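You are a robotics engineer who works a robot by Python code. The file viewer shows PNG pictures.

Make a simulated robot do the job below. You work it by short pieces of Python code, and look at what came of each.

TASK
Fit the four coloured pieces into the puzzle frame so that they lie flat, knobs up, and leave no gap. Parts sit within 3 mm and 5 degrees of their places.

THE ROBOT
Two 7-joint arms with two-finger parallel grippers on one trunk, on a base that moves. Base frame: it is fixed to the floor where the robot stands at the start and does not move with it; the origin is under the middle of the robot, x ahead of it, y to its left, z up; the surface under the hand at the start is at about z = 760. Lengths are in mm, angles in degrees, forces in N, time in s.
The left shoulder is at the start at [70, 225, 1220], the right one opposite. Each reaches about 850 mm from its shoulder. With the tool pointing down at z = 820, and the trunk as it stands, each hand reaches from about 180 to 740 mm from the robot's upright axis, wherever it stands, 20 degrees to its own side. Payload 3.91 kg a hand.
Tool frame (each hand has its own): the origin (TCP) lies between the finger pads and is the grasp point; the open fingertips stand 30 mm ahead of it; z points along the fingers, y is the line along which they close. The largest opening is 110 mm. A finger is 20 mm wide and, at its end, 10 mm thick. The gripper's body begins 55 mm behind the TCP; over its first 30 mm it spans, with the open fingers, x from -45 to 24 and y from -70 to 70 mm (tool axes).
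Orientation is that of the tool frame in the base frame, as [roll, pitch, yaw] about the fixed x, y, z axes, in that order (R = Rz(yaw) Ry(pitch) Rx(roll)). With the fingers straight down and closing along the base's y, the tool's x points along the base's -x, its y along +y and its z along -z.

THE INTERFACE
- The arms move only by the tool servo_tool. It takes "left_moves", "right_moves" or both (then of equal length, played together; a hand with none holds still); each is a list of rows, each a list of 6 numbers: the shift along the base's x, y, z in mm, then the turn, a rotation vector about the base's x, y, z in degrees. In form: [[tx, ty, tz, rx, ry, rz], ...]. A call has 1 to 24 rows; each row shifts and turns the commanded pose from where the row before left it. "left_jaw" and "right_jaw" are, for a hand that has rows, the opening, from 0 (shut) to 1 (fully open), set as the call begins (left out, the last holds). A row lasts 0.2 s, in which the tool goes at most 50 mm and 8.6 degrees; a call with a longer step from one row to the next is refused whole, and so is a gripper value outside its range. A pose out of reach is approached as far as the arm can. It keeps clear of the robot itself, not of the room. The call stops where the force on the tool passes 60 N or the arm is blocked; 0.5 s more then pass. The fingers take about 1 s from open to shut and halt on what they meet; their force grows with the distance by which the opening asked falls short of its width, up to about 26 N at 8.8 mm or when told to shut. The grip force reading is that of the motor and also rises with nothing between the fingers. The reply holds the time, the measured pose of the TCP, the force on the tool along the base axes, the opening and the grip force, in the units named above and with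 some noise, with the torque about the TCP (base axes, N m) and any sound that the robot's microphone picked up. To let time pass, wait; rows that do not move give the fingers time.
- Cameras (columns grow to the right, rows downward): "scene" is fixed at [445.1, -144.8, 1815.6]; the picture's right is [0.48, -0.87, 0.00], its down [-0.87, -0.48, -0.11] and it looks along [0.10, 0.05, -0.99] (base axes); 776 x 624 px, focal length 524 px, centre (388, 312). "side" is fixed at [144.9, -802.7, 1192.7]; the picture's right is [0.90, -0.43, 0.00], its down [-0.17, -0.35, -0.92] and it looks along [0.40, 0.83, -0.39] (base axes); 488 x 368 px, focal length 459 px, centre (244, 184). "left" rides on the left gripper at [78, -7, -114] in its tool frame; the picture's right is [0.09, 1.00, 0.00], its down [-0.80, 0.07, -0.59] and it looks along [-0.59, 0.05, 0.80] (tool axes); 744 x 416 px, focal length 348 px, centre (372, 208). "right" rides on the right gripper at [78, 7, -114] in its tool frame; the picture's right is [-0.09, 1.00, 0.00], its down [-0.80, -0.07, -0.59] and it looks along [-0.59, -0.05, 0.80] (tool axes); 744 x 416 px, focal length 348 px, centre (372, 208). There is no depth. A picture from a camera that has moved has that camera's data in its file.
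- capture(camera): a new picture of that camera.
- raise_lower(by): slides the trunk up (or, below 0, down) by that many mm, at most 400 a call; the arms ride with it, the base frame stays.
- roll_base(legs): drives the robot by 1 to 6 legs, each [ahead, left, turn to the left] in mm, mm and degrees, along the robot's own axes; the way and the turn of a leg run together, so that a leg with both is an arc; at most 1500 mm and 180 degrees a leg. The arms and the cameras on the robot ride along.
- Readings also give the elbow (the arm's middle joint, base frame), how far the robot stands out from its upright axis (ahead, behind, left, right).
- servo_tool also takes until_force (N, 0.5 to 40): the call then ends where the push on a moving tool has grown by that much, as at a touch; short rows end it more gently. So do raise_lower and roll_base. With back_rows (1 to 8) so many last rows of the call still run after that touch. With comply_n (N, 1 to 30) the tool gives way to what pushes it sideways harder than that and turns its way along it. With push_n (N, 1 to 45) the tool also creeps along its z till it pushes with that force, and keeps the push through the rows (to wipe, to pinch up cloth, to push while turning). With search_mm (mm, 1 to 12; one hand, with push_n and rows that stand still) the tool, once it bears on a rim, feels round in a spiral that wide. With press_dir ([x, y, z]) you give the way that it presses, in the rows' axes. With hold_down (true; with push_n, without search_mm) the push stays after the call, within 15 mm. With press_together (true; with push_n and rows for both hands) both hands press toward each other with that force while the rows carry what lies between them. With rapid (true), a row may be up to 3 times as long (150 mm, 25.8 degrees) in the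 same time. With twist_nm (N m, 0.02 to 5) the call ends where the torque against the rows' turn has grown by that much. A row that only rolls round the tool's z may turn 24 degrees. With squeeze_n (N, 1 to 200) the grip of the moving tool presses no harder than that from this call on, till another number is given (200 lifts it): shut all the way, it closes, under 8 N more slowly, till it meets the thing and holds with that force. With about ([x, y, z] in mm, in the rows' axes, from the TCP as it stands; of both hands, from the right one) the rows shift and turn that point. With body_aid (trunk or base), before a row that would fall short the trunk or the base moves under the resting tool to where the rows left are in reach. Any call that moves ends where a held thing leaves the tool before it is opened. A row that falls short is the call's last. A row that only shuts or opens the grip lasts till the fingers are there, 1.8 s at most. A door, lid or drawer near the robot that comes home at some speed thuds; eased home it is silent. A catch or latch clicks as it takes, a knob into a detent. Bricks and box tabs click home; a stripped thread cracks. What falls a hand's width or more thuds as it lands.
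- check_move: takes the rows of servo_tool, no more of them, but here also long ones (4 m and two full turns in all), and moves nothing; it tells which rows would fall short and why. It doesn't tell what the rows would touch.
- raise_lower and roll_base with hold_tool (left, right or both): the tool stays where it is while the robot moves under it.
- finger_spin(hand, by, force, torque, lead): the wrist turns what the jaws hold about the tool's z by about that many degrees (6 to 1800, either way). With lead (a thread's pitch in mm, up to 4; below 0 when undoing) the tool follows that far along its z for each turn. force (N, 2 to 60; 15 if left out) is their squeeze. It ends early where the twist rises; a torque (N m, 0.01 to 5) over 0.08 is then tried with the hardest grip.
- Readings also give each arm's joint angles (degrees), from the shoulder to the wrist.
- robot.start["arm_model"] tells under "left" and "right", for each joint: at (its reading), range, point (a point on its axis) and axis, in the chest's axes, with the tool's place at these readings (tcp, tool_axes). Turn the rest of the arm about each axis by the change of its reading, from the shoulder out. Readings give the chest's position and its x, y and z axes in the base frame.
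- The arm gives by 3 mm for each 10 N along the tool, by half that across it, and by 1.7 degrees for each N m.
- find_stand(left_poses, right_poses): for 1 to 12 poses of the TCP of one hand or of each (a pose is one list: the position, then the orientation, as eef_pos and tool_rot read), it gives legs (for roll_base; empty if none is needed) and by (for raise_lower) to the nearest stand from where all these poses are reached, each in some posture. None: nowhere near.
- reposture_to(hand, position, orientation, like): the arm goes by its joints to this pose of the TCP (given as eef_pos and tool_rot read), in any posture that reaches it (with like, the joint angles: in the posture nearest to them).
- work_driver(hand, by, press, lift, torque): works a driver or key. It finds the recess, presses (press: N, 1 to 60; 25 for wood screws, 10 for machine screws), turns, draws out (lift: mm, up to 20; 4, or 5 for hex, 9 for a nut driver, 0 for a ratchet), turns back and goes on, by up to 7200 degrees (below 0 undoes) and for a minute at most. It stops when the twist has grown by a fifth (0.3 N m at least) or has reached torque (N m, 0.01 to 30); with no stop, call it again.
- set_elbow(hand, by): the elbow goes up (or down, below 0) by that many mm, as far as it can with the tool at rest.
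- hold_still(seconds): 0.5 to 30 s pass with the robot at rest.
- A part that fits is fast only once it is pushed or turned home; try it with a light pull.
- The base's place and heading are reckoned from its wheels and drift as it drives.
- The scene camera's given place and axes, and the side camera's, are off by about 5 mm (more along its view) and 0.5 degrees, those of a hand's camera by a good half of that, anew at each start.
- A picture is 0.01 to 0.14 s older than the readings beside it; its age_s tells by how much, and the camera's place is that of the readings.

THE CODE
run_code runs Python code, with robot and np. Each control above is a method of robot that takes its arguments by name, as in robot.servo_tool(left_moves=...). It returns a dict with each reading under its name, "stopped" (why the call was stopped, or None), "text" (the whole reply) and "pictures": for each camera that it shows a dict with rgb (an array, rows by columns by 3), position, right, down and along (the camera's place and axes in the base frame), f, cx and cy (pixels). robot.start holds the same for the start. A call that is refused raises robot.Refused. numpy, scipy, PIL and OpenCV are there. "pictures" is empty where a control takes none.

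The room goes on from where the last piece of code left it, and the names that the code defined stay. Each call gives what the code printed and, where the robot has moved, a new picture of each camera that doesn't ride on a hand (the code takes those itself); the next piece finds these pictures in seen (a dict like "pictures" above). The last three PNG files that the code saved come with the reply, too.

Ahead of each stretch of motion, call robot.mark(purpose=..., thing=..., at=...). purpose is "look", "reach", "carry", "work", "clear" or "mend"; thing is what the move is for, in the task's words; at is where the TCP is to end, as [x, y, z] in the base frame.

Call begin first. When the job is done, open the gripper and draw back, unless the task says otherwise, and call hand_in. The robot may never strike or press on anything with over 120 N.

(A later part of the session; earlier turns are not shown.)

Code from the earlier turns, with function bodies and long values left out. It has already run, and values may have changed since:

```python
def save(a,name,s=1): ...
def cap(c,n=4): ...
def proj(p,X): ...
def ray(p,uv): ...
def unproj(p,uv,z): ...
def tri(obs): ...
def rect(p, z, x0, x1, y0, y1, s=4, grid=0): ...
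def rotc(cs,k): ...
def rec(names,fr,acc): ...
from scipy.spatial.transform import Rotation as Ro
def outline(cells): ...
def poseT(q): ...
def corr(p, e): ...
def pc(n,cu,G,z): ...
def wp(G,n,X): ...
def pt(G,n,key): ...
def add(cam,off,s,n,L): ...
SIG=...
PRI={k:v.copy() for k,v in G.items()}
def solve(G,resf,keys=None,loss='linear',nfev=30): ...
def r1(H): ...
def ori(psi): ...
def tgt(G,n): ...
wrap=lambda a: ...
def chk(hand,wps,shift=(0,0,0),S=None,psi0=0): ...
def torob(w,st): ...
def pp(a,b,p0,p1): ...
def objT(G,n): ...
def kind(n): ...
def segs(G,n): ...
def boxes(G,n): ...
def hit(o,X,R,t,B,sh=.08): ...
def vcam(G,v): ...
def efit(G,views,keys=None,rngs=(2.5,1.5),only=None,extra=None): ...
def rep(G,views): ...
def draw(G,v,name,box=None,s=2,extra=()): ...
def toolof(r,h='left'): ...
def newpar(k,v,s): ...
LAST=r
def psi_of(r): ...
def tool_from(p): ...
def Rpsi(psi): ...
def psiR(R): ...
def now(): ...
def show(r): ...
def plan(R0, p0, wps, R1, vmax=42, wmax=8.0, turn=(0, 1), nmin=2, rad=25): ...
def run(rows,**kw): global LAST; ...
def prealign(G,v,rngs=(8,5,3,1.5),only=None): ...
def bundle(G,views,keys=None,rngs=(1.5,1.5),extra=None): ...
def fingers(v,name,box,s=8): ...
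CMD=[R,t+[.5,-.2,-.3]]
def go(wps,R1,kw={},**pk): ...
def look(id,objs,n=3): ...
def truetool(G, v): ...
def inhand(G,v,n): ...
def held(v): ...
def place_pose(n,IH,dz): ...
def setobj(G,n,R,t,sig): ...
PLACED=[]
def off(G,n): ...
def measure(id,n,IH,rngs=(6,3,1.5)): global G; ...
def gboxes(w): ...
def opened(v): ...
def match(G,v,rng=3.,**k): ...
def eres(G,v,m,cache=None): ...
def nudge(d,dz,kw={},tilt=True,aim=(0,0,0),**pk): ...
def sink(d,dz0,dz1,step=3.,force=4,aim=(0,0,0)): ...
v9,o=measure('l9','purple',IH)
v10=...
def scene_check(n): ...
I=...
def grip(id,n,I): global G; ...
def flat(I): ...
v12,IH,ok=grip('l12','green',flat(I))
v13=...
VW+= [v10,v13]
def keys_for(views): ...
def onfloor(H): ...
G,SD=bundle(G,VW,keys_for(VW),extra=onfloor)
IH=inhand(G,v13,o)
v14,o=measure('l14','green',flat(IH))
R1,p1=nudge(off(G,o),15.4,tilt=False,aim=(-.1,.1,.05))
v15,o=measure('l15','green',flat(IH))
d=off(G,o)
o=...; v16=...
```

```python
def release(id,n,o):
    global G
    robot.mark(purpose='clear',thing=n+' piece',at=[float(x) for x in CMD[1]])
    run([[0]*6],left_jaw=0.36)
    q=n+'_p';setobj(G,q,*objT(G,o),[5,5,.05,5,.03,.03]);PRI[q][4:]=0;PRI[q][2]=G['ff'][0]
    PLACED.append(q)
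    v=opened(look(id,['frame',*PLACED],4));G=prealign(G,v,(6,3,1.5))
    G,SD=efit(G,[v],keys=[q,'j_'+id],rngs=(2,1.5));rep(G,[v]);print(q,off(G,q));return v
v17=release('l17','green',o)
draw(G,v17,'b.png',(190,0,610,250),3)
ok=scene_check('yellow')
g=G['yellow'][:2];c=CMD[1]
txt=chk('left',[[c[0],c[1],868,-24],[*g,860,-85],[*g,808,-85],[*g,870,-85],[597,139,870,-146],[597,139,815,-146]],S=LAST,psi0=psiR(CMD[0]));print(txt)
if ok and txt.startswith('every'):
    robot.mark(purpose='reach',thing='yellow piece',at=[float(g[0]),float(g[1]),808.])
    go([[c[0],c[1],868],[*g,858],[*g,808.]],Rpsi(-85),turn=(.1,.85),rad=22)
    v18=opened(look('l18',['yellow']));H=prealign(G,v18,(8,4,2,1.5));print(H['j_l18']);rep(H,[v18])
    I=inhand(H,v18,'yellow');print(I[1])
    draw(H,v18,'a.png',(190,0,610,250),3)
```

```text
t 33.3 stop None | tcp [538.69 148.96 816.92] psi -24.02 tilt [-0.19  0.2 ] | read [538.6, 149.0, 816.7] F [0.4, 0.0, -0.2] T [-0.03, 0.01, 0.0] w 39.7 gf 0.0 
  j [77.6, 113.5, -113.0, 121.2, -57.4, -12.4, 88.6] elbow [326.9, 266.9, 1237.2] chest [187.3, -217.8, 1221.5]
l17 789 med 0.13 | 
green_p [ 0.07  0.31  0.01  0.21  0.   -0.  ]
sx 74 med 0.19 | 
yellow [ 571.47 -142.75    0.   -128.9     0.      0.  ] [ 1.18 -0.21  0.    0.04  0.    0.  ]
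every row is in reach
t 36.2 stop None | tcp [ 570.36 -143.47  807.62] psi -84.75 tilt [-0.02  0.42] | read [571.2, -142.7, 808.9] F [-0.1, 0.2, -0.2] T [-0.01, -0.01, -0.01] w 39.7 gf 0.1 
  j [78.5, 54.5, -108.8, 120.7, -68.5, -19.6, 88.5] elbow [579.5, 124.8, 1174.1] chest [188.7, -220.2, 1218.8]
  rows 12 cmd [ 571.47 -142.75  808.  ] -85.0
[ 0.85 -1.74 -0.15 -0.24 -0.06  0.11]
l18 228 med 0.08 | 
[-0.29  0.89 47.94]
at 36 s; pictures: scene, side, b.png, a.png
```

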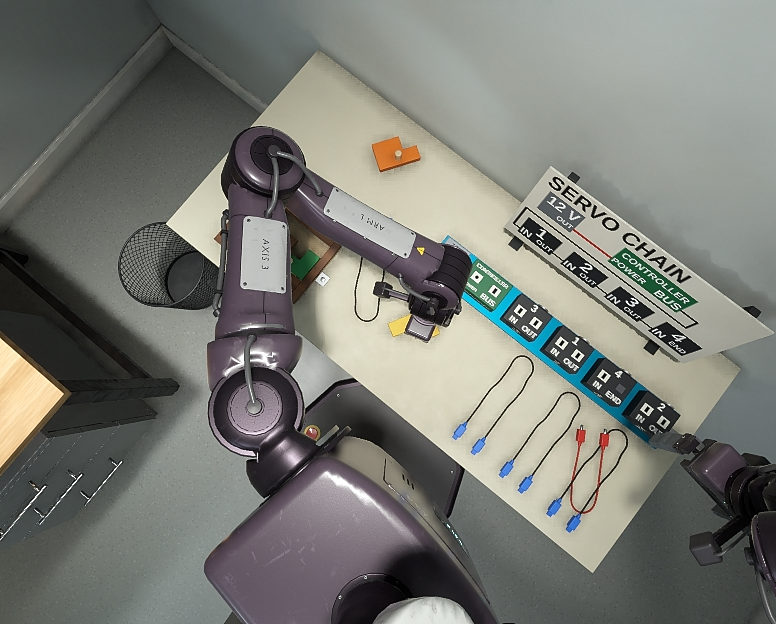

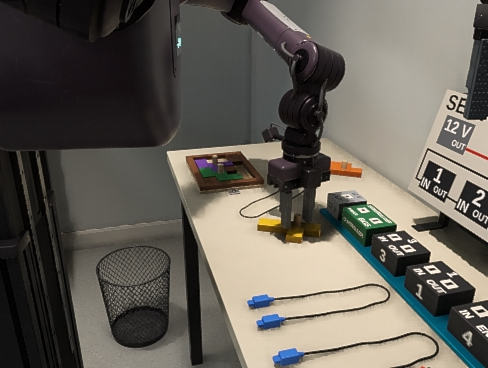

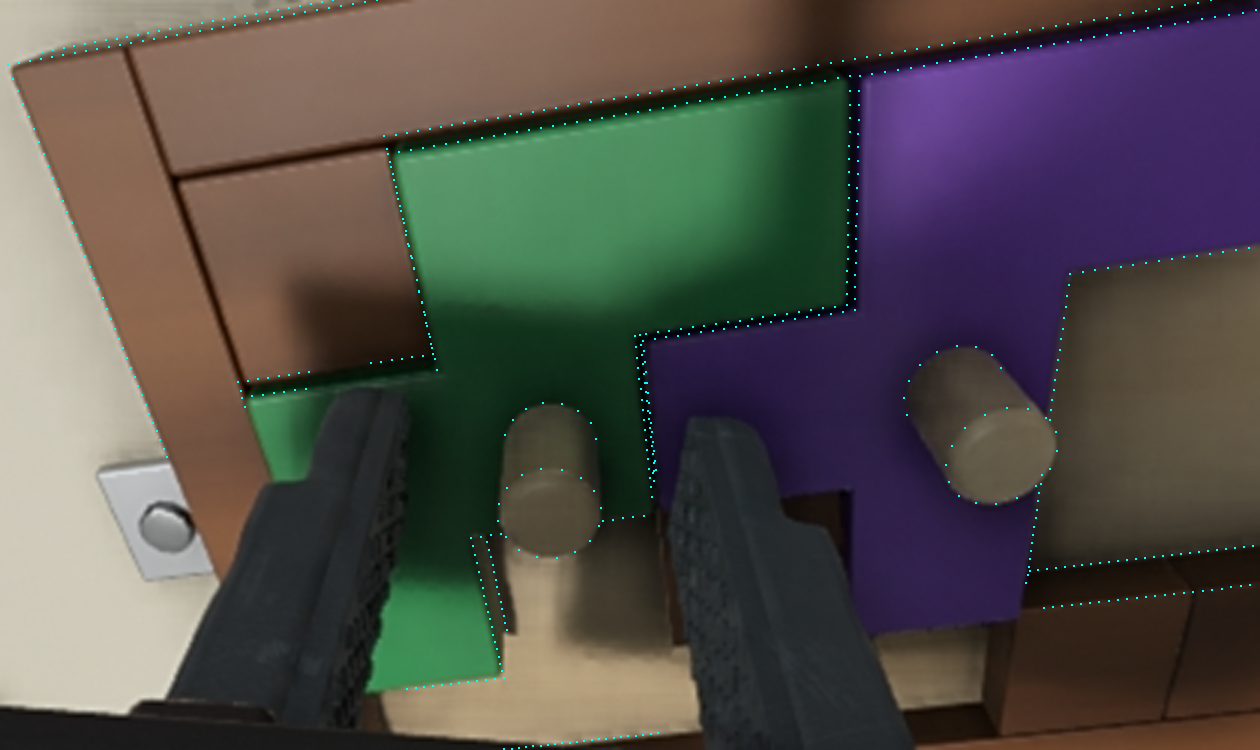

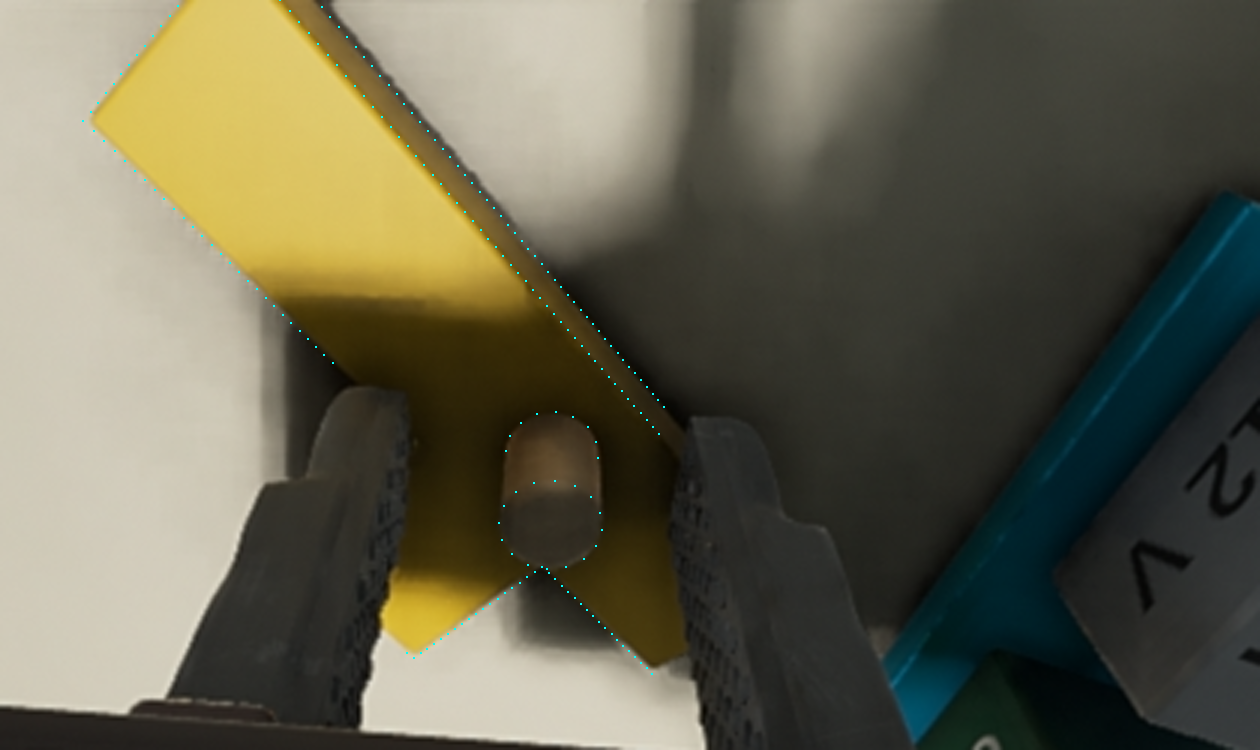

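```python
B=[]
for v,n in((v9,'purple_l9'),(v16,'green_l16'),(v15,'green_l15')):
    H,_=efit(G,[v],keys=[n,'j_'+v['id']],rngs=(3,1.5));ih=inhand(H,v,n)
    B.append(v['cmd'][1]+v['cmd'][0]@ih[1]-objT(H,n)[1]);print(n,B[-1])
BIAS=np.mean(B,0)
v19,IH,ok=grip('l19','yellow',flat(I))
def carry(n,IH,dz=18):
    R1,p1=place_pose(n,IH,dz);p1=p1+BIAS;print(psiR(R1),p1)
    robot.mark(purpose='carry',thing=n+' piece',at=[float(x) for x in p1-[0,0,dz]])
    rows=plan(CMD[0],CMD[1],[[*CMD[1][:2],875],[p1[0],p1[1],874],p1+[0,0,6]],R1,turn=(.1,.94),rad=22,wmax=8.5)+[[0,0,-4.,0,0,0],[0,0,-1.5,0,0,0],[0,0,-.5,0,0,0]]
    print(len(rows))
    for i in range(0,len(rows),24):
        r=run(rows[i:i+24]);assert not r['stopped']
    CMD[0]=R1;CMD[1]=p1
if ok and np.abs(BIAS).max()<3:
    carry('yellow',IH)
    v20,o=measure('l20','yellow',flat(IH),rngs=(8,4,2,1.5))
    draw(G,v20,'a.png',(150,0,610,260),3)
```

```text
purple_l9 [ 1.39 -0.53 -1.05]
green_l16 [ 0.69 -1.79 -0.36]
green_l15 [ 0.93 -1.92 -0.38]
t 36.9 stop None | tcp [ 571.85 -144.    806.94] psi -84.75 tilt [-0.03  0.43] | read [571.4, -144.4, 809.0] F [-0.2, 0.4, 0.6] T [0.0, -0.02, 0.03] w 12.9 gf 26.0 
  j [78.5, 54.4, -108.7, 120.7, -68.6, -19.5, 88.6] elbow [581.3, 130.3, 1177.6] chest [188.7, -220.4, 1218.8]
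l19 261 med 0.08 | 
in hand [ 0.42 -0.51 48.42] [-179.95   -0.05 -136.09]
-146.22521012202162 [596.98 137.65 833.62]
14
t 40.0 stop None | tcp [596.74 137.42 834.48] psi -145.97 tilt [0.23 0.17] | read [595.7, 137.7, 835.0] F [-0.1, 0.8, 0.0] T [-0.01, -0.01, -0.01] w 12.9 gf 25.7 
  j [84.2, 105.2, -110.4, 115.3, -65.7, -9.7, -28.6] elbow [369.5, 265.6, 1219.4] chest [189.1, -219.1, 1220.9]
l20 738 med 0.12 | 
jit [-0.39 -0.77 -0.33 -0.12 -0.01  0.02]
offset u,v,z,yaw,tilts [ 0.62  0.99 18.55  0.08 -0.58  0.66] [0.08 0.07 0.2  0.1  0.25 0.21]
at 40 s; pictures: scene, side, a.png
```

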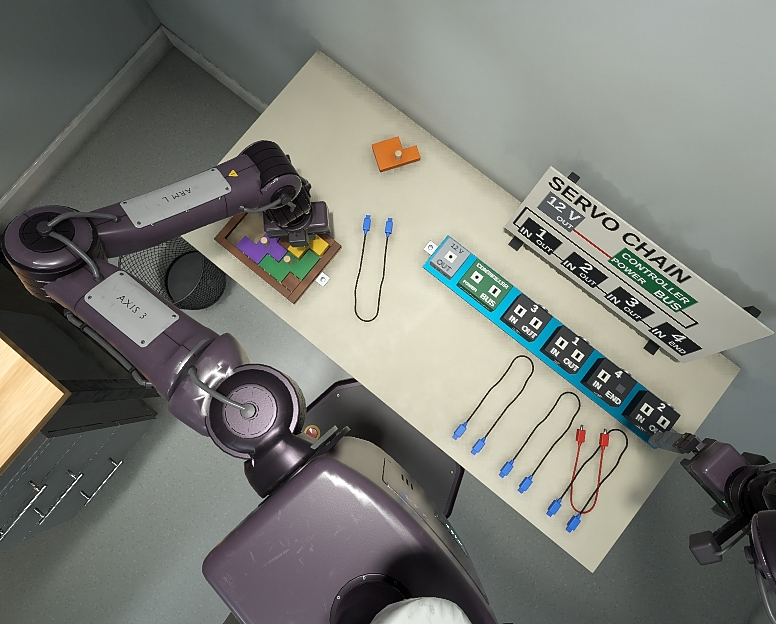

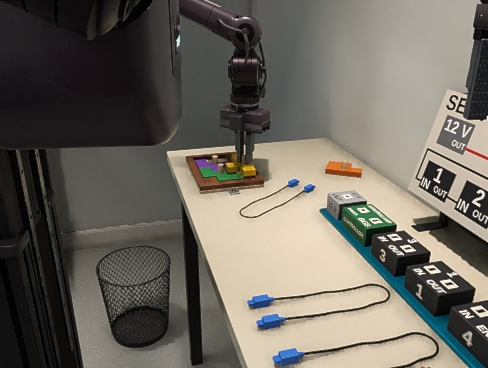

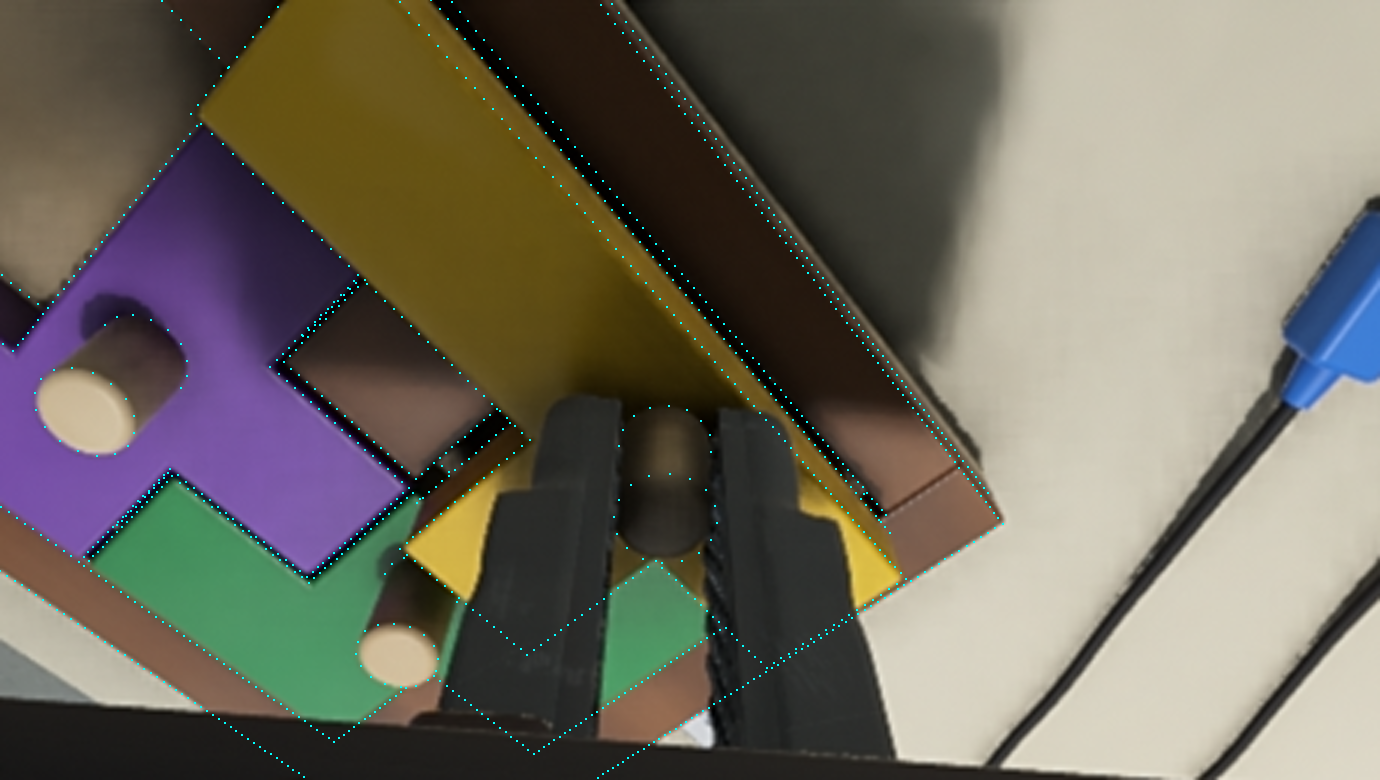

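```python
aim=np.array([0,.35,.12])
R1,p1=nudge(off(G,o),16,tilt=False,aim=aim)
go([p1],R1,nmin=2)
v21,o=measure('l21','yellow',flat(IH));d=off(G,o)
if np.abs(d[:2]-aim[:2]).max()<.7 and abs(d[3]-aim[2])<.35:
    r=sink(d,d[2]-.3,-.2,aim=aim)
    v22,o=measure('l22','yellow',flat(IH))
    draw(G,v22,'a.png',(150,0,610,260),3)
```

```text
t 40.9 stop None | tcp [595.22 137.87 830.87] psi -146.02 tilt [0.29 0.11] | read [595.0, 138.1, 832.0] F [0.0, 0.0, -1.0] T [0.01, 0.01, 0.01] w 12.9 gf 25.5 
  j [83.9, 105.1, -110.8, 115.1, -65.1, -9.8, -28.8] elbow [367.5, 267.2, 1218.6] chest [188.9, -219.0, 1220.9]
  rows 2 cmd [596.46 138.38 831.07] -146.18
l21 772 med 0.13 | 
jit [-0.3  -0.67 -1.22 -0.14 -0.01  0.02]
offset u,v,z,yaw,tilts [ 0.13 -0.19 15.77  0.1  -0.4   0.58] [0.07 0.07 0.17 0.08 0.21 0.21]
t 43.1 stop stopped in row 7 (left hand): the force on the tool changed by as much as was asked; the commanded pose now lies on the row's line, as far along as the tool got | tcp [598.62 137.   816.35] psi -146.00 tilt [0.26 0.06] | read [597.0, 138.2, 816.2] F [-0.1, 0.2, 0.7] T [0.0, -0.01, 0.01] w 12.9 gf 26.1 
  j [85.1, 103.7, -114.6, 113.5, -62.4, -10.5, -29.3] elbow [374.8, 266.2, 1216.1] chest [188.0, -218.6, 1219.1]
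l22 632 med 0.17 | 
jit [-1.65 -0.11  1.38 -0.11 -0.33  0.  ]
offset u,v,z,yaw,tilts [ 0.25  0.2  -0.61  0.09 -0.59  0.13] [0.33 0.21 0.45 0.22 0.25 0.31]
at 43 s; pictures: scene, side, a.png
```

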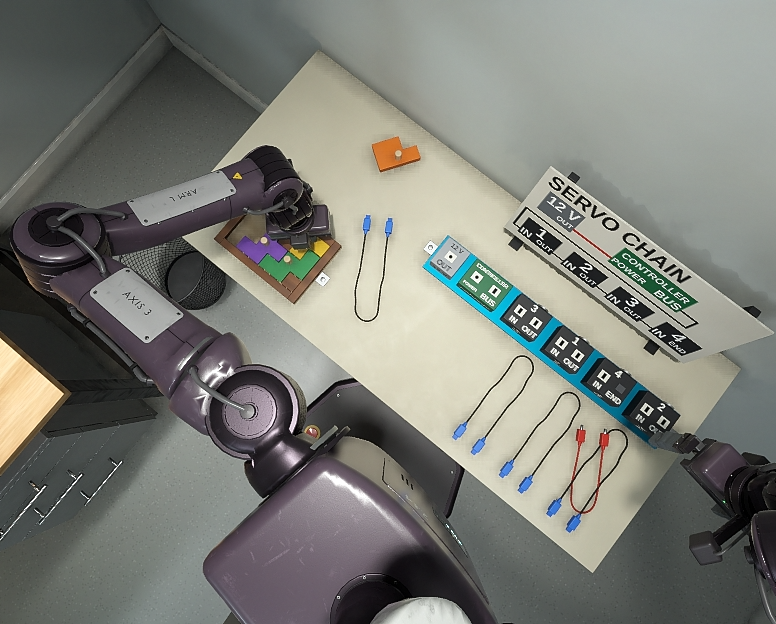

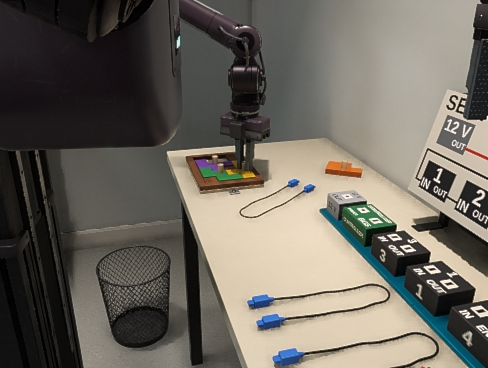

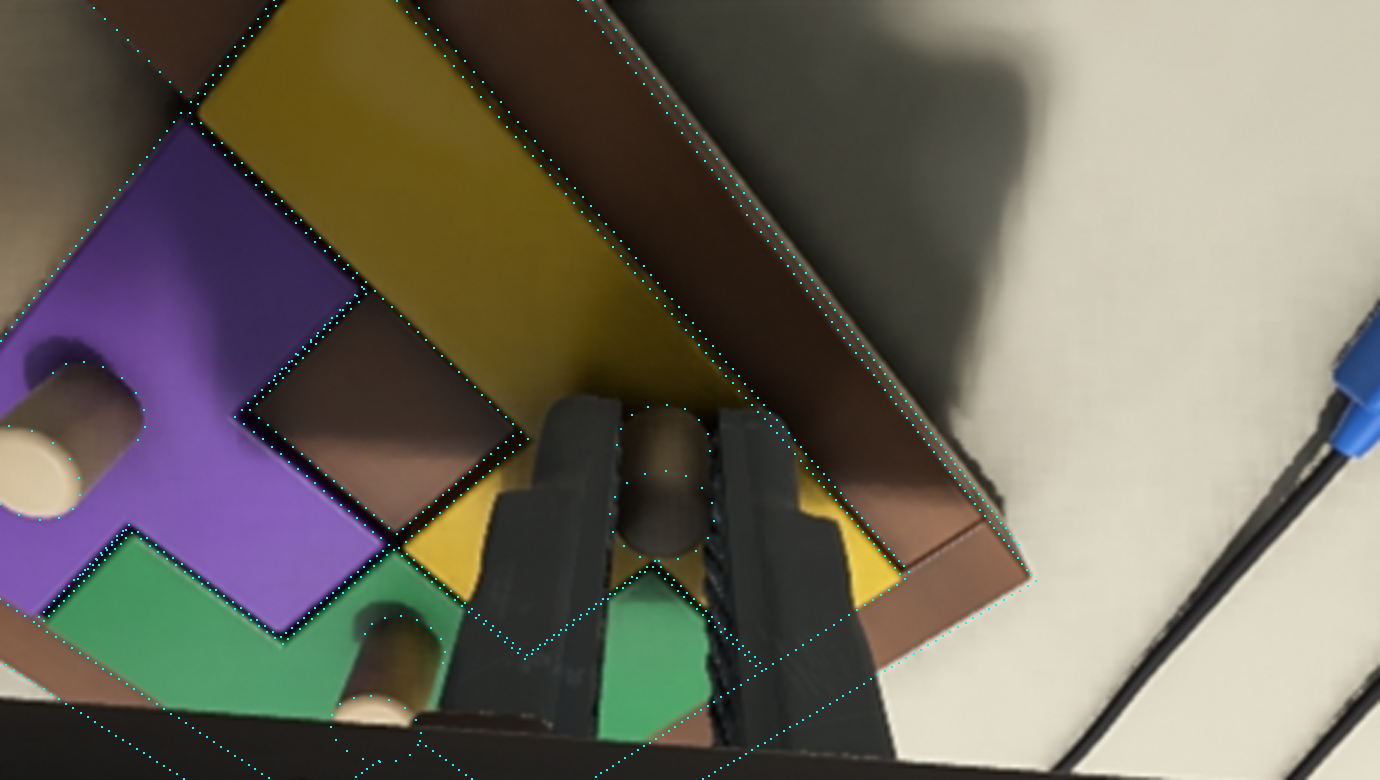

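```python
CMD[1][2]+=.5
v23=release('l23','yellow',o)
draw(G,v23,'b.png',(150,0,610,260),3)
ok=scene_check('orange')
g=G['orange'][:2];c=CMD[1]
txt=chk('left',[[c[0],c[1],868,-146],[*g,860,-85],[*g,808,-85],[*g,870,-85],[558,268,870,-231],[558,268,815,-231]],S=LAST,psi0=psiR(CMD[0]));print(txt)
if ok and txt.startswith('every'):
    robot.mark(purpose='reach',thing='orange piece',at=[float(g[0]),float(g[1]),808.])
    go([[c[0],c[1],868],[*g,858],[*g,808.]],Rpsi(-85),turn=(.1,.75),rad=22)
    v24=opened(look('l24',['orange']));H=prealign(G,v24,(8,4,2,1.5));print(H['j_l24']);rep(H,[v24])
    I=inhand(H,v24,'orange');print(I[1])
    draw(H,v24,'a.png',(190,0,610,250),3)
```

```text
t 43.9 stop None | tcp [598.87 137.13 816.36] psi -146.00 tilt [0.23 0.14] | read [597.2, 138.3, 816.2] F [-0.8, 0.1, 0.1] T [0.0, -0.01, 0.02] w 39.5 gf 0.0 
  j [85.1, 103.6, -114.5, 113.4, -62.5, -10.4, -29.3] elbow [376.9, 262.8, 1216.3] chest [188.1, -218.5, 1219.1]
l23 524 med 0.15 | 
yellow_p [-0.16  0.61 -0.    0.26 -0.    0.  ]
sx 45 med 0.08 | 
orange [836.98  62.06   0.   -43.81   0.     0.  ] [-0.08 -0.11  0.   -0.13  0.    0.  ]
every row is in reach
t 47.5 stop None | tcp [837.01  61.08 809.32] psi -84.92 tilt [0.03 0.18] | read [837.1, 61.9, 810.1] F [-0.3, -0.3, 0.4] T [-0.01, 0.02, -0.04] w 39.5 gf 0.0 
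  j [80.9, 56.0, -106.1, 58.9, -66.9, 7.5, 30.0] elbow [576.3, 131.4, 1182.6] chest [189.3, -220.3, 1220.1]
  rows 13 cmd [836.98  62.06 808.  ] -85.0
[ 0.16 -0.46  0.58  0.09  0.13  0.13]
l24 196 med 0.19 | 
[ 0.61 -0.37 49.39]
at 48 s; pictures: scene, side, b.png, a.png
```

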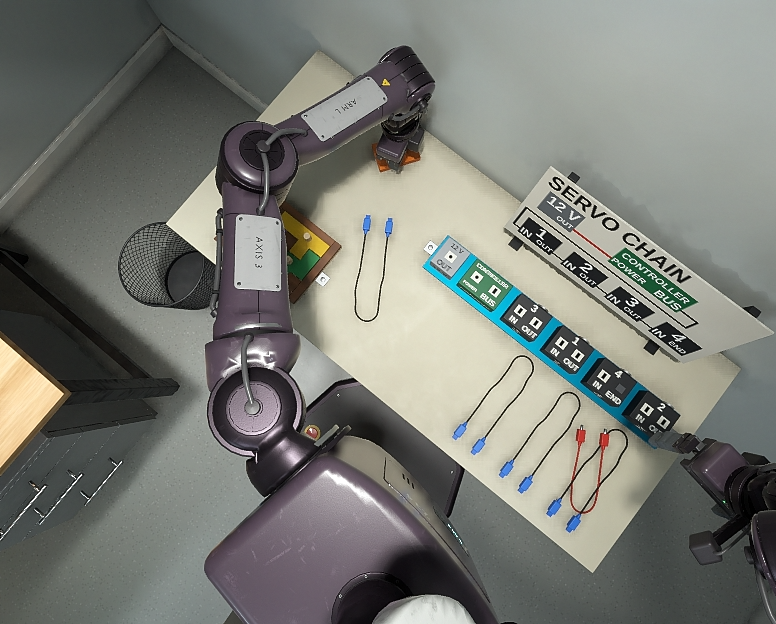

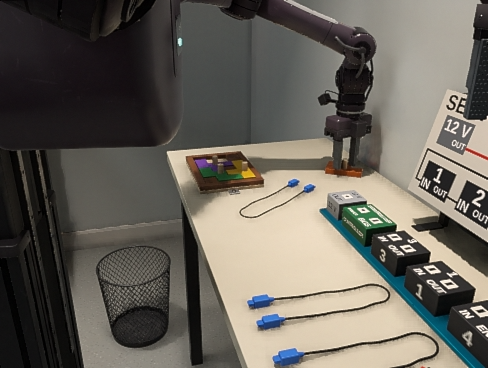

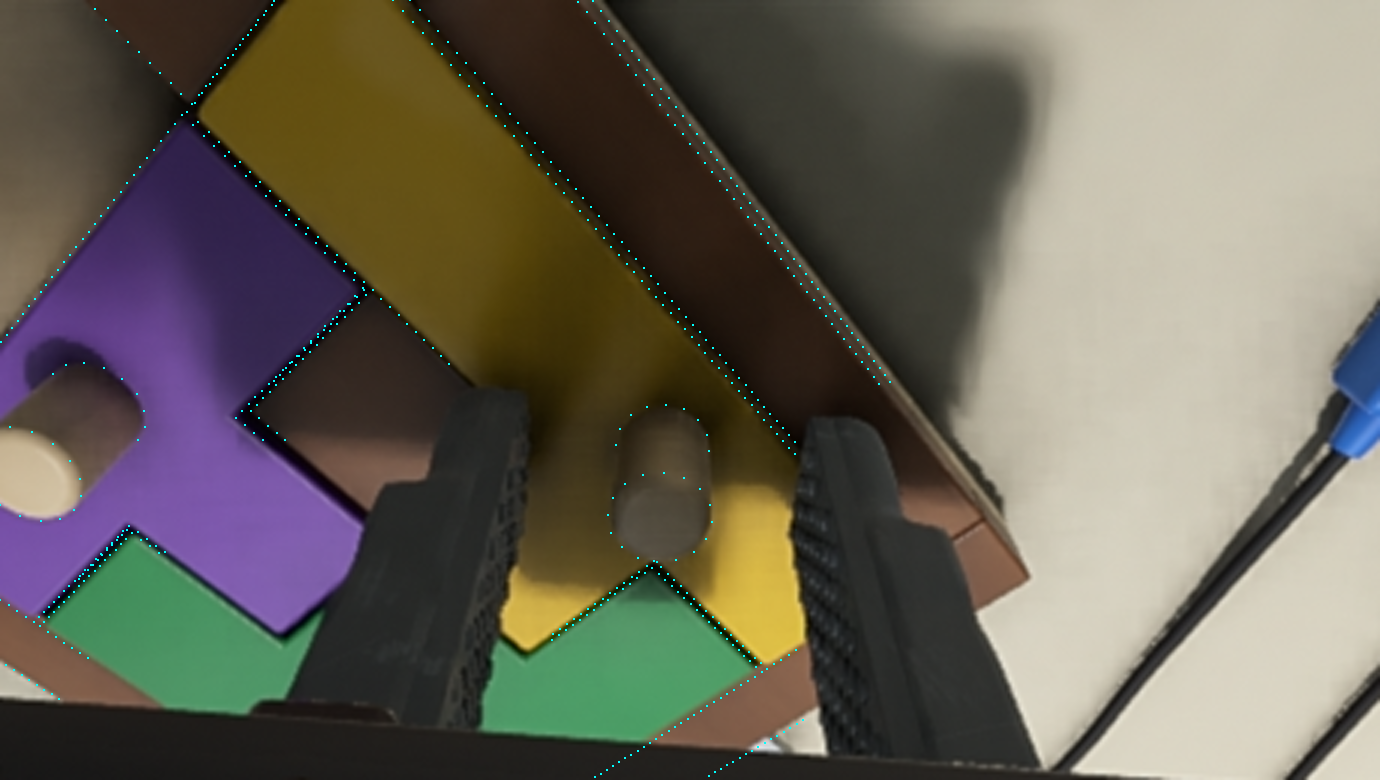

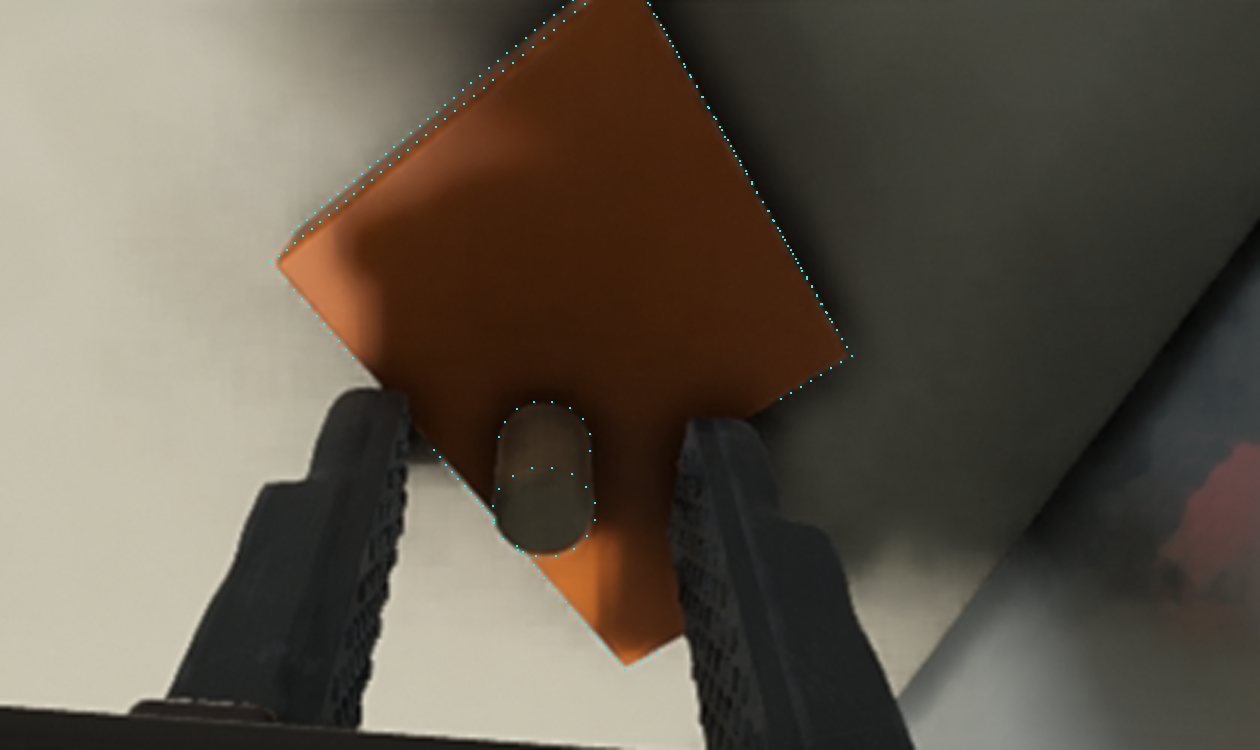

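```python
v25,IH,ok=grip('l25','orange',flat(I))
BIAS=np.array([1.0,-.6,-.8])
if ok:
    carry('orange',IH)
    v26,o=measure('l26','orange',flat(IH),rngs=(8,4,2,1.5))
    draw(G,v26,'a.png',(150,0,610,260),3)
```

```text
t 48.5 stop None | tcp [837.45  62.19 808.27] psi -84.96 tilt [0.03 0.34] | read [837.2, 62.4, 810.6] F [0.6, -0.1, 0.1] T [-0.03, 0.03, -0.02] w 12.6 gf 26.1 
  j [80.9, 56.0, -106.1, 58.8, -67.0, 7.6, 29.9] elbow [576.3, 131.4, 1182.6] chest [189.4, -220.3, 1220.1]
l25 238 med 0.14 | 
in hand [ 0.2  -0.33 49.79] [-179.82    0.29  139.16]
-230.97473889529692 [558.75 267.57 834.79]
24
t 53.6 stop None | tcp [557.85 265.9  835.55] psi -230.72 tilt [ 0.13 -0.07] | read [557.3, 267.4, 834.8] F [-0.7, 0.4, -1.8] T [0.01, -0.01, 0.0] w 12.6 gf 26.2 
  j [79.8, 118.4, -108.3, 103.6, -62.1, -1.7, -137.1] elbow [300.7, 268.9, 1235.4] chest [189.2, -218.7, 1219.4]
l26 624 med 0.1 | 
jit [-0.13  1.14  0.84 -0.04 -0.02  0.1 ]
offset u,v,z,yaw,tilts [ 0.94 -0.38 18.06  0.07  0.14  0.51] [0.06 0.05 0.18 0.08 0.25 0.21]
at 54 s; pictures: scene, side, a.png
```

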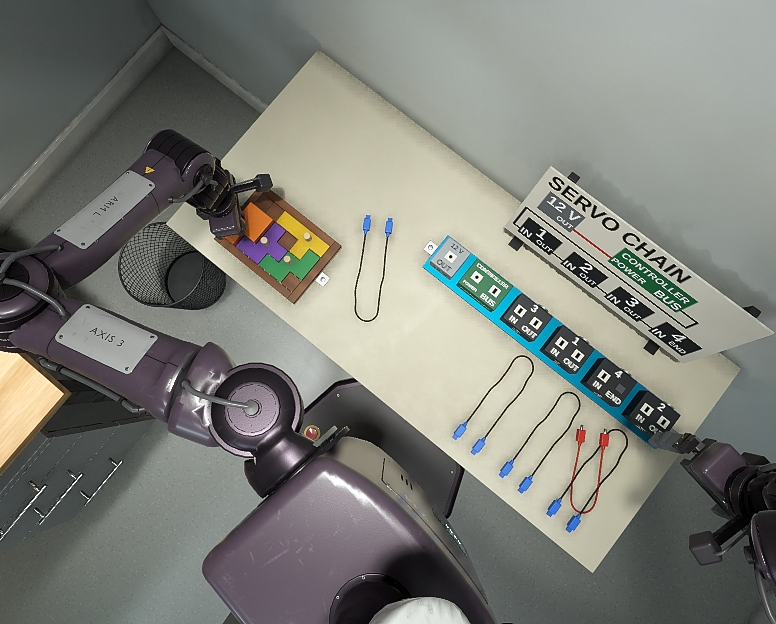

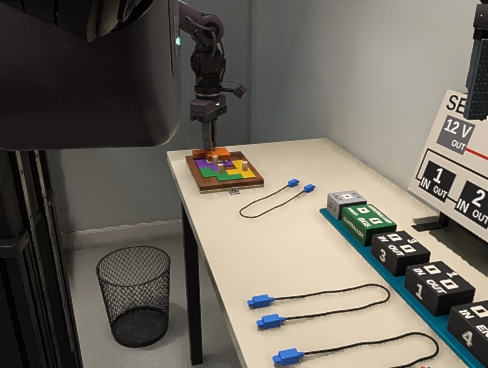

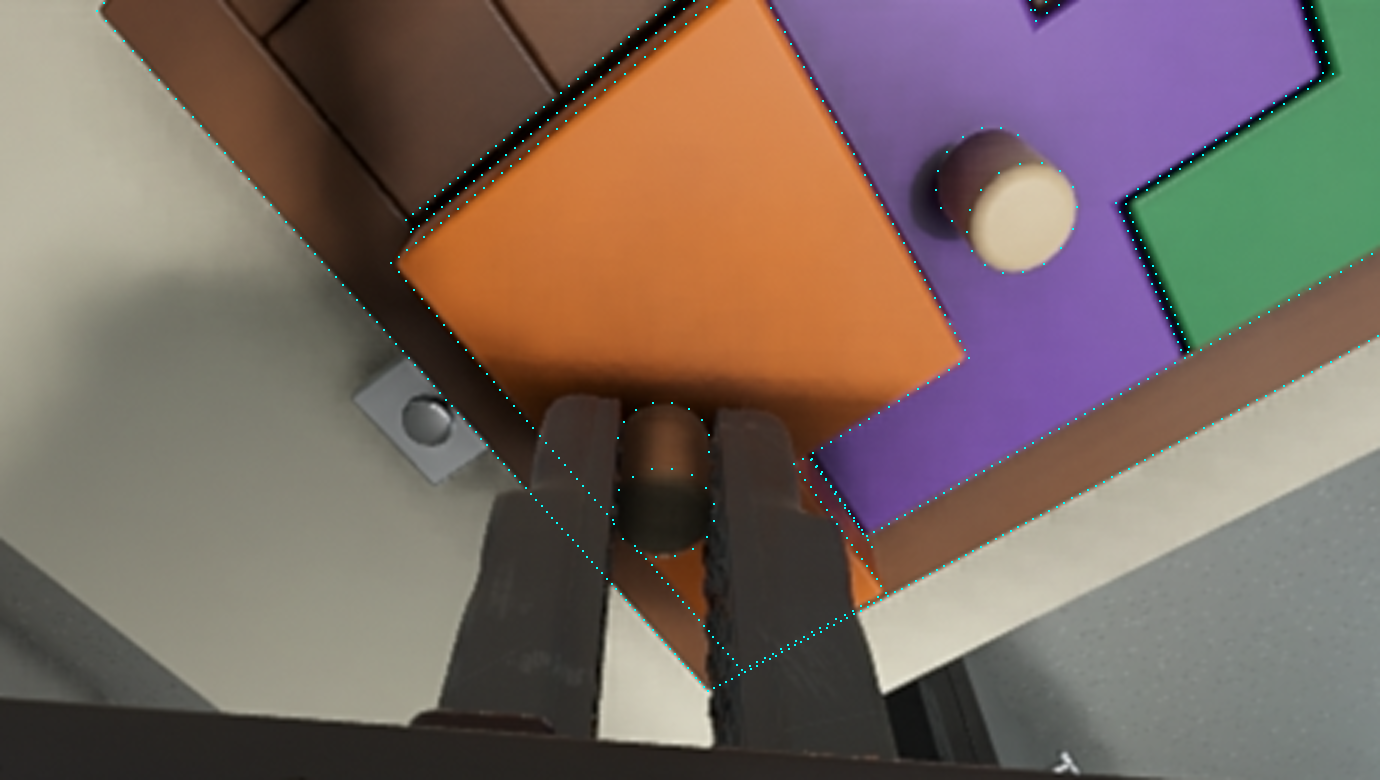

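```python
aim=np.array([-.35,.15,.08])
R1,p1=nudge(off(G,o),16,tilt=False,aim=aim)
go([p1],R1,nmin=2)
v27,o=measure('l27','orange',flat(IH));d=off(G,o)
if np.abs(d[:2]-aim[:2]).max()<.7 and abs(d[3]-aim[2])<.35:
    r=sink(d,d[2]-.3,-.2,aim=aim)
    v28,o=measure('l28','orange',flat(IH))
    draw(G,v28,'a.png',(150,0,610,260),3)
```

```text
t 54.4 stop None | tcp [558.62 267.87 832.91] psi -230.78 tilt [ 0.19 -0.08] | read [557.2, 267.3, 834.1] F [1.0, 0.3, -0.3] T [0.02, 0.02, -0.03] w 12.6 gf 25.9 
  j [79.7, 118.2, -108.7, 103.3, -61.6, -1.6, -137.1] elbow [306.1, 270.8, 1235.7] chest [189.1, -218.7, 1219.4]
  rows 2 cmd [559.5  268.75 832.73] -230.97
l27 686 med 0.12 | 
jit [ 1.46  0.97 -0.01  0.   -0.06  0.04]
offset u,v,z,yaw,tilts [ 0.47 -0.19 16.04  0.06  0.14  0.56] [0.06 0.05 0.18 0.08 0.25 0.21]
at 54 s; pictures: scene, side
```

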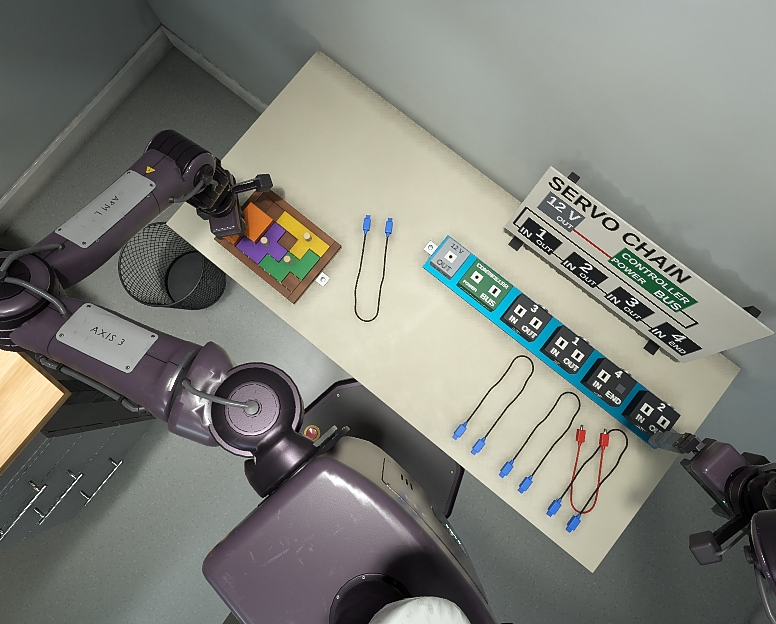

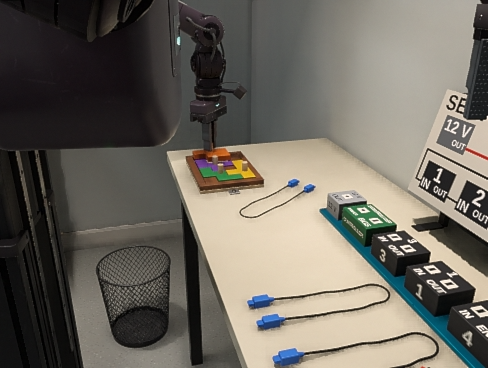

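```python
r=sink(d,d[2]-.2,-.2,aim=aim)
v28,o=measure('l28','orange',flat(IH))
draw(G,v28,'a.png',(150,0,610,260),3)
```

```text
t 57.5 stop stopped in row 8 (left hand): the force on the tool changed by as much as was asked; the commanded pose now lies on the row's line, as far along as the tool got | tcp [558.03 267.76 816.49] psi -230.78 tilt [ 0.03 -0.03] | read [559.2, 268.6, 818.1] F [0.2, -0.9, 0.1] T [-0.02, 0.11, -0.01] w 12.6 gf 25.9 
  j [80.9, 116.5, -112.3, 101.4, -59.2, -1.9, -137.5] elbow [313.4, 267.5, 1228.9] chest [189.0, -218.8, 1219.5]
l28 532 med 0.14 | 
jit [-0.91  0.49 -0.61 -0.19  0.02  0.05]
offset u,v,z,yaw,tilts [-0.68  0.9  -0.01  0.03 -0.04 -0.33] [0.19 0.11 0.2  0.12 0.33 0.26]
at 57 s; pictures: scene, side, a.png
```

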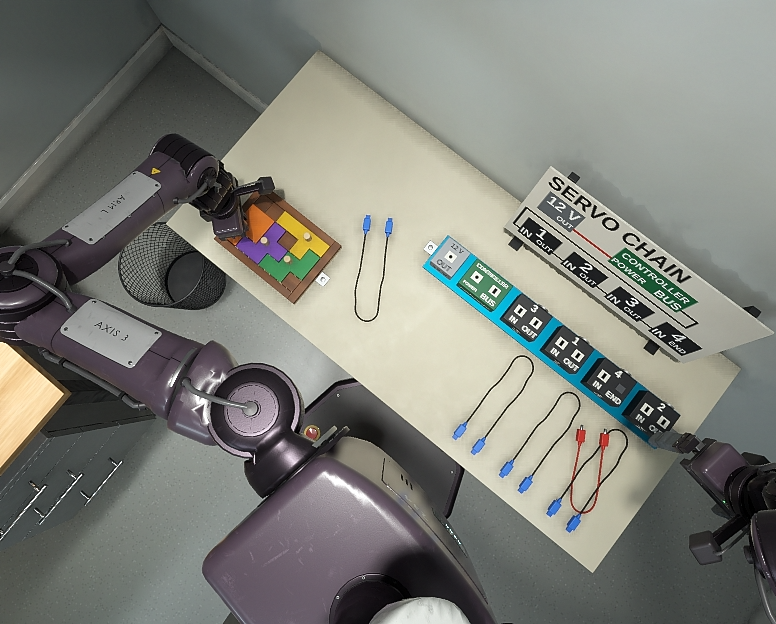

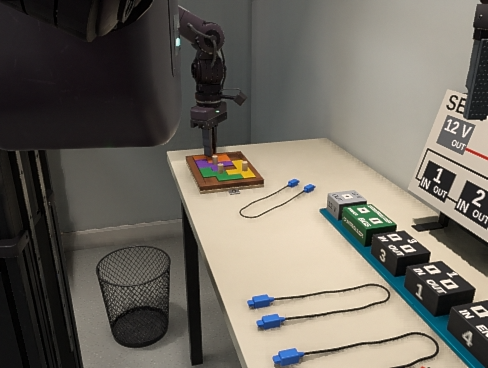

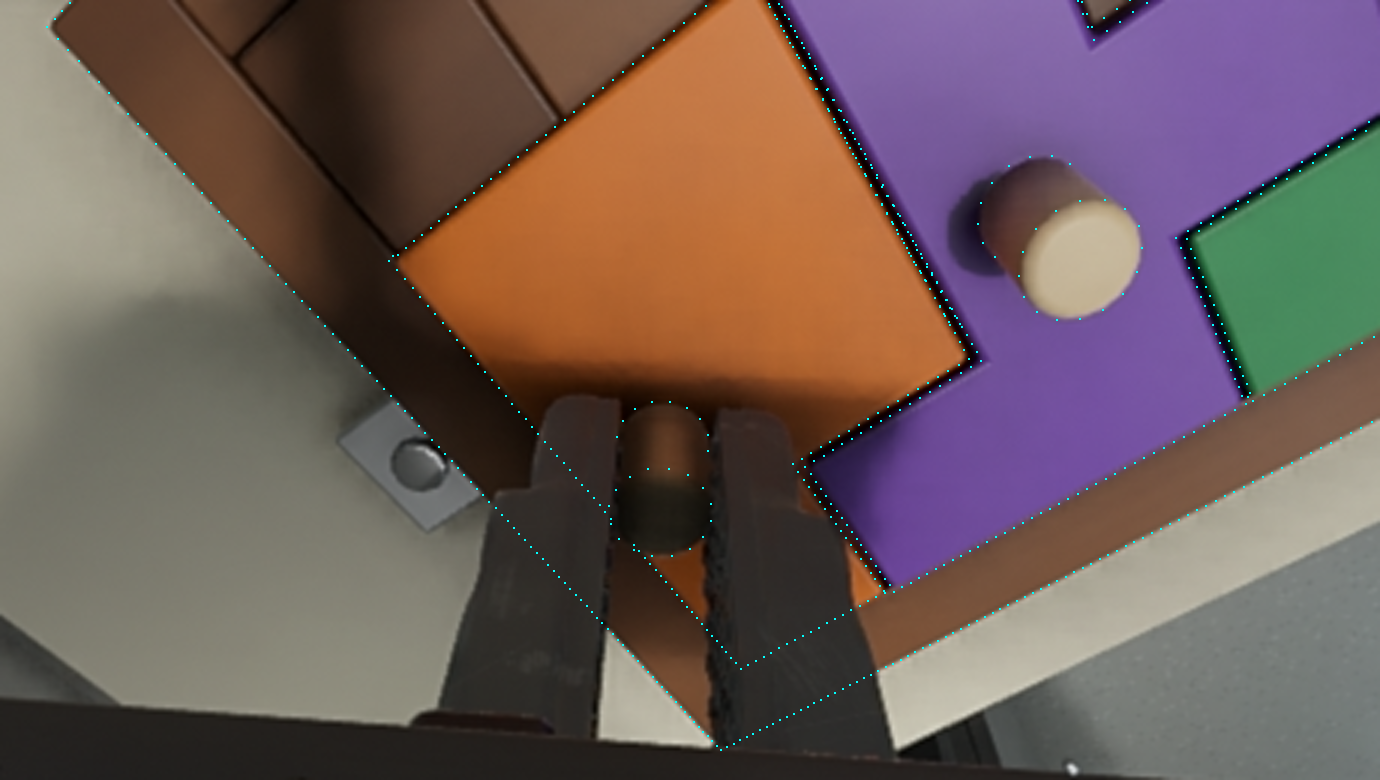

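```python
v29=release('l29','orange',o)
c=CMD[1]
robot.mark(purpose='clear',thing='orange piece',at=[float(c[0]),float(c[1]),950.])
go([[c[0],c[1],950]],CMD[0])
vs=dict(id='scF',cam='scene',p=cap('scene',6),objs=['frame',*PLACED],old=1)
vd=dict(id='sdF',cam='side',p=cap('side',6),objs=['frame',*PLACED],old=1)
v30=opened(look('l30',['frame',*PLACED],4));G=prealign(G,v30,(5,3,1.5))
for n in PLACED: SIG[n]=[5,5,3,5,3,3]
H,SD=efit(G,[vs,vd,v30,v29],keys=PLACED+['j_l30','j_l29'],rngs=(1.5,1.5));rep(H,[vs,vd,v30,v29])
for n in PLACED: print(n,off(H,n),SD[n])
save(np.clip(vs['p']['rgb'][170:315,205:350],0,255),'a.png',7)
save(np.clip(vd['p']['rgb'][140:200,175:275],0,255),'b.png',12)
save(v30['p']['rgb'],'c.png',2)
```

```text
t 58.2 stop None | tcp [561.   268.16 816.1 ] psi -230.82 tilt [0.16 0.05] | read [560.0, 269.7, 817.5] F [1.3, -0.8, 0.5] T [0.01, 0.04, 0.03] w 39.7 gf 0.1 
  j [80.9, 116.2, -112.3, 101.1, -59.2, -1.8, -137.4] elbow [313.1, 267.7, 1228.2] chest [189.2, -218.7, 1219.5]
l29 394 med 0.1 | 
orange_p [-0.71  0.54  0.    0.07  0.   -0.  ]
t 59.7 stop None | tcp [559.25 268.36 950.18] psi -230.79 tilt [ 0.22 -0.04] | read [560.1, 269.1, 952.7] F [0.3, -0.2, 0.6] T [0.0, -0.01, 0.03] w 39.7 gf 0.0 
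  j [62.4, 126.0, -79.5, 110.8, -72.8, 10.3, -133.3] elbow [282.1, 255.6, 1296.3] chest [188.9, -219.3, 1218.1]
  rows 5 cmd [559.98 269.5  950.  ] -230.95
scF 282 med 0.17 | sdF 108 med 0.15 | l30 421 med 0.19 | l29 376 med 0.08 | 
purple_p [-0.63  0.75  1.14 -0.5   0.08  0.57] [0.19 0.2  0.32 0.28 0.37 0.16]
green_p [-0.62  1.07  1.09  0.27 -0.19  0.05] [0.26 0.44 0.73 0.44 0.57 1.14]
yellow_p [ 1.31  0.29  0.37  0.24 -0.26  0.59] [0.5  0.51 0.89 0.38 0.81 1.55]
orange_p [-0.25  0.89  0.85 -0.02  0.21 -0.25] [0.15 0.16 0.31 0.11 0.26 0.2 ]
at 60 s; pictures: scene, side, a.png, b.png, c.png
```

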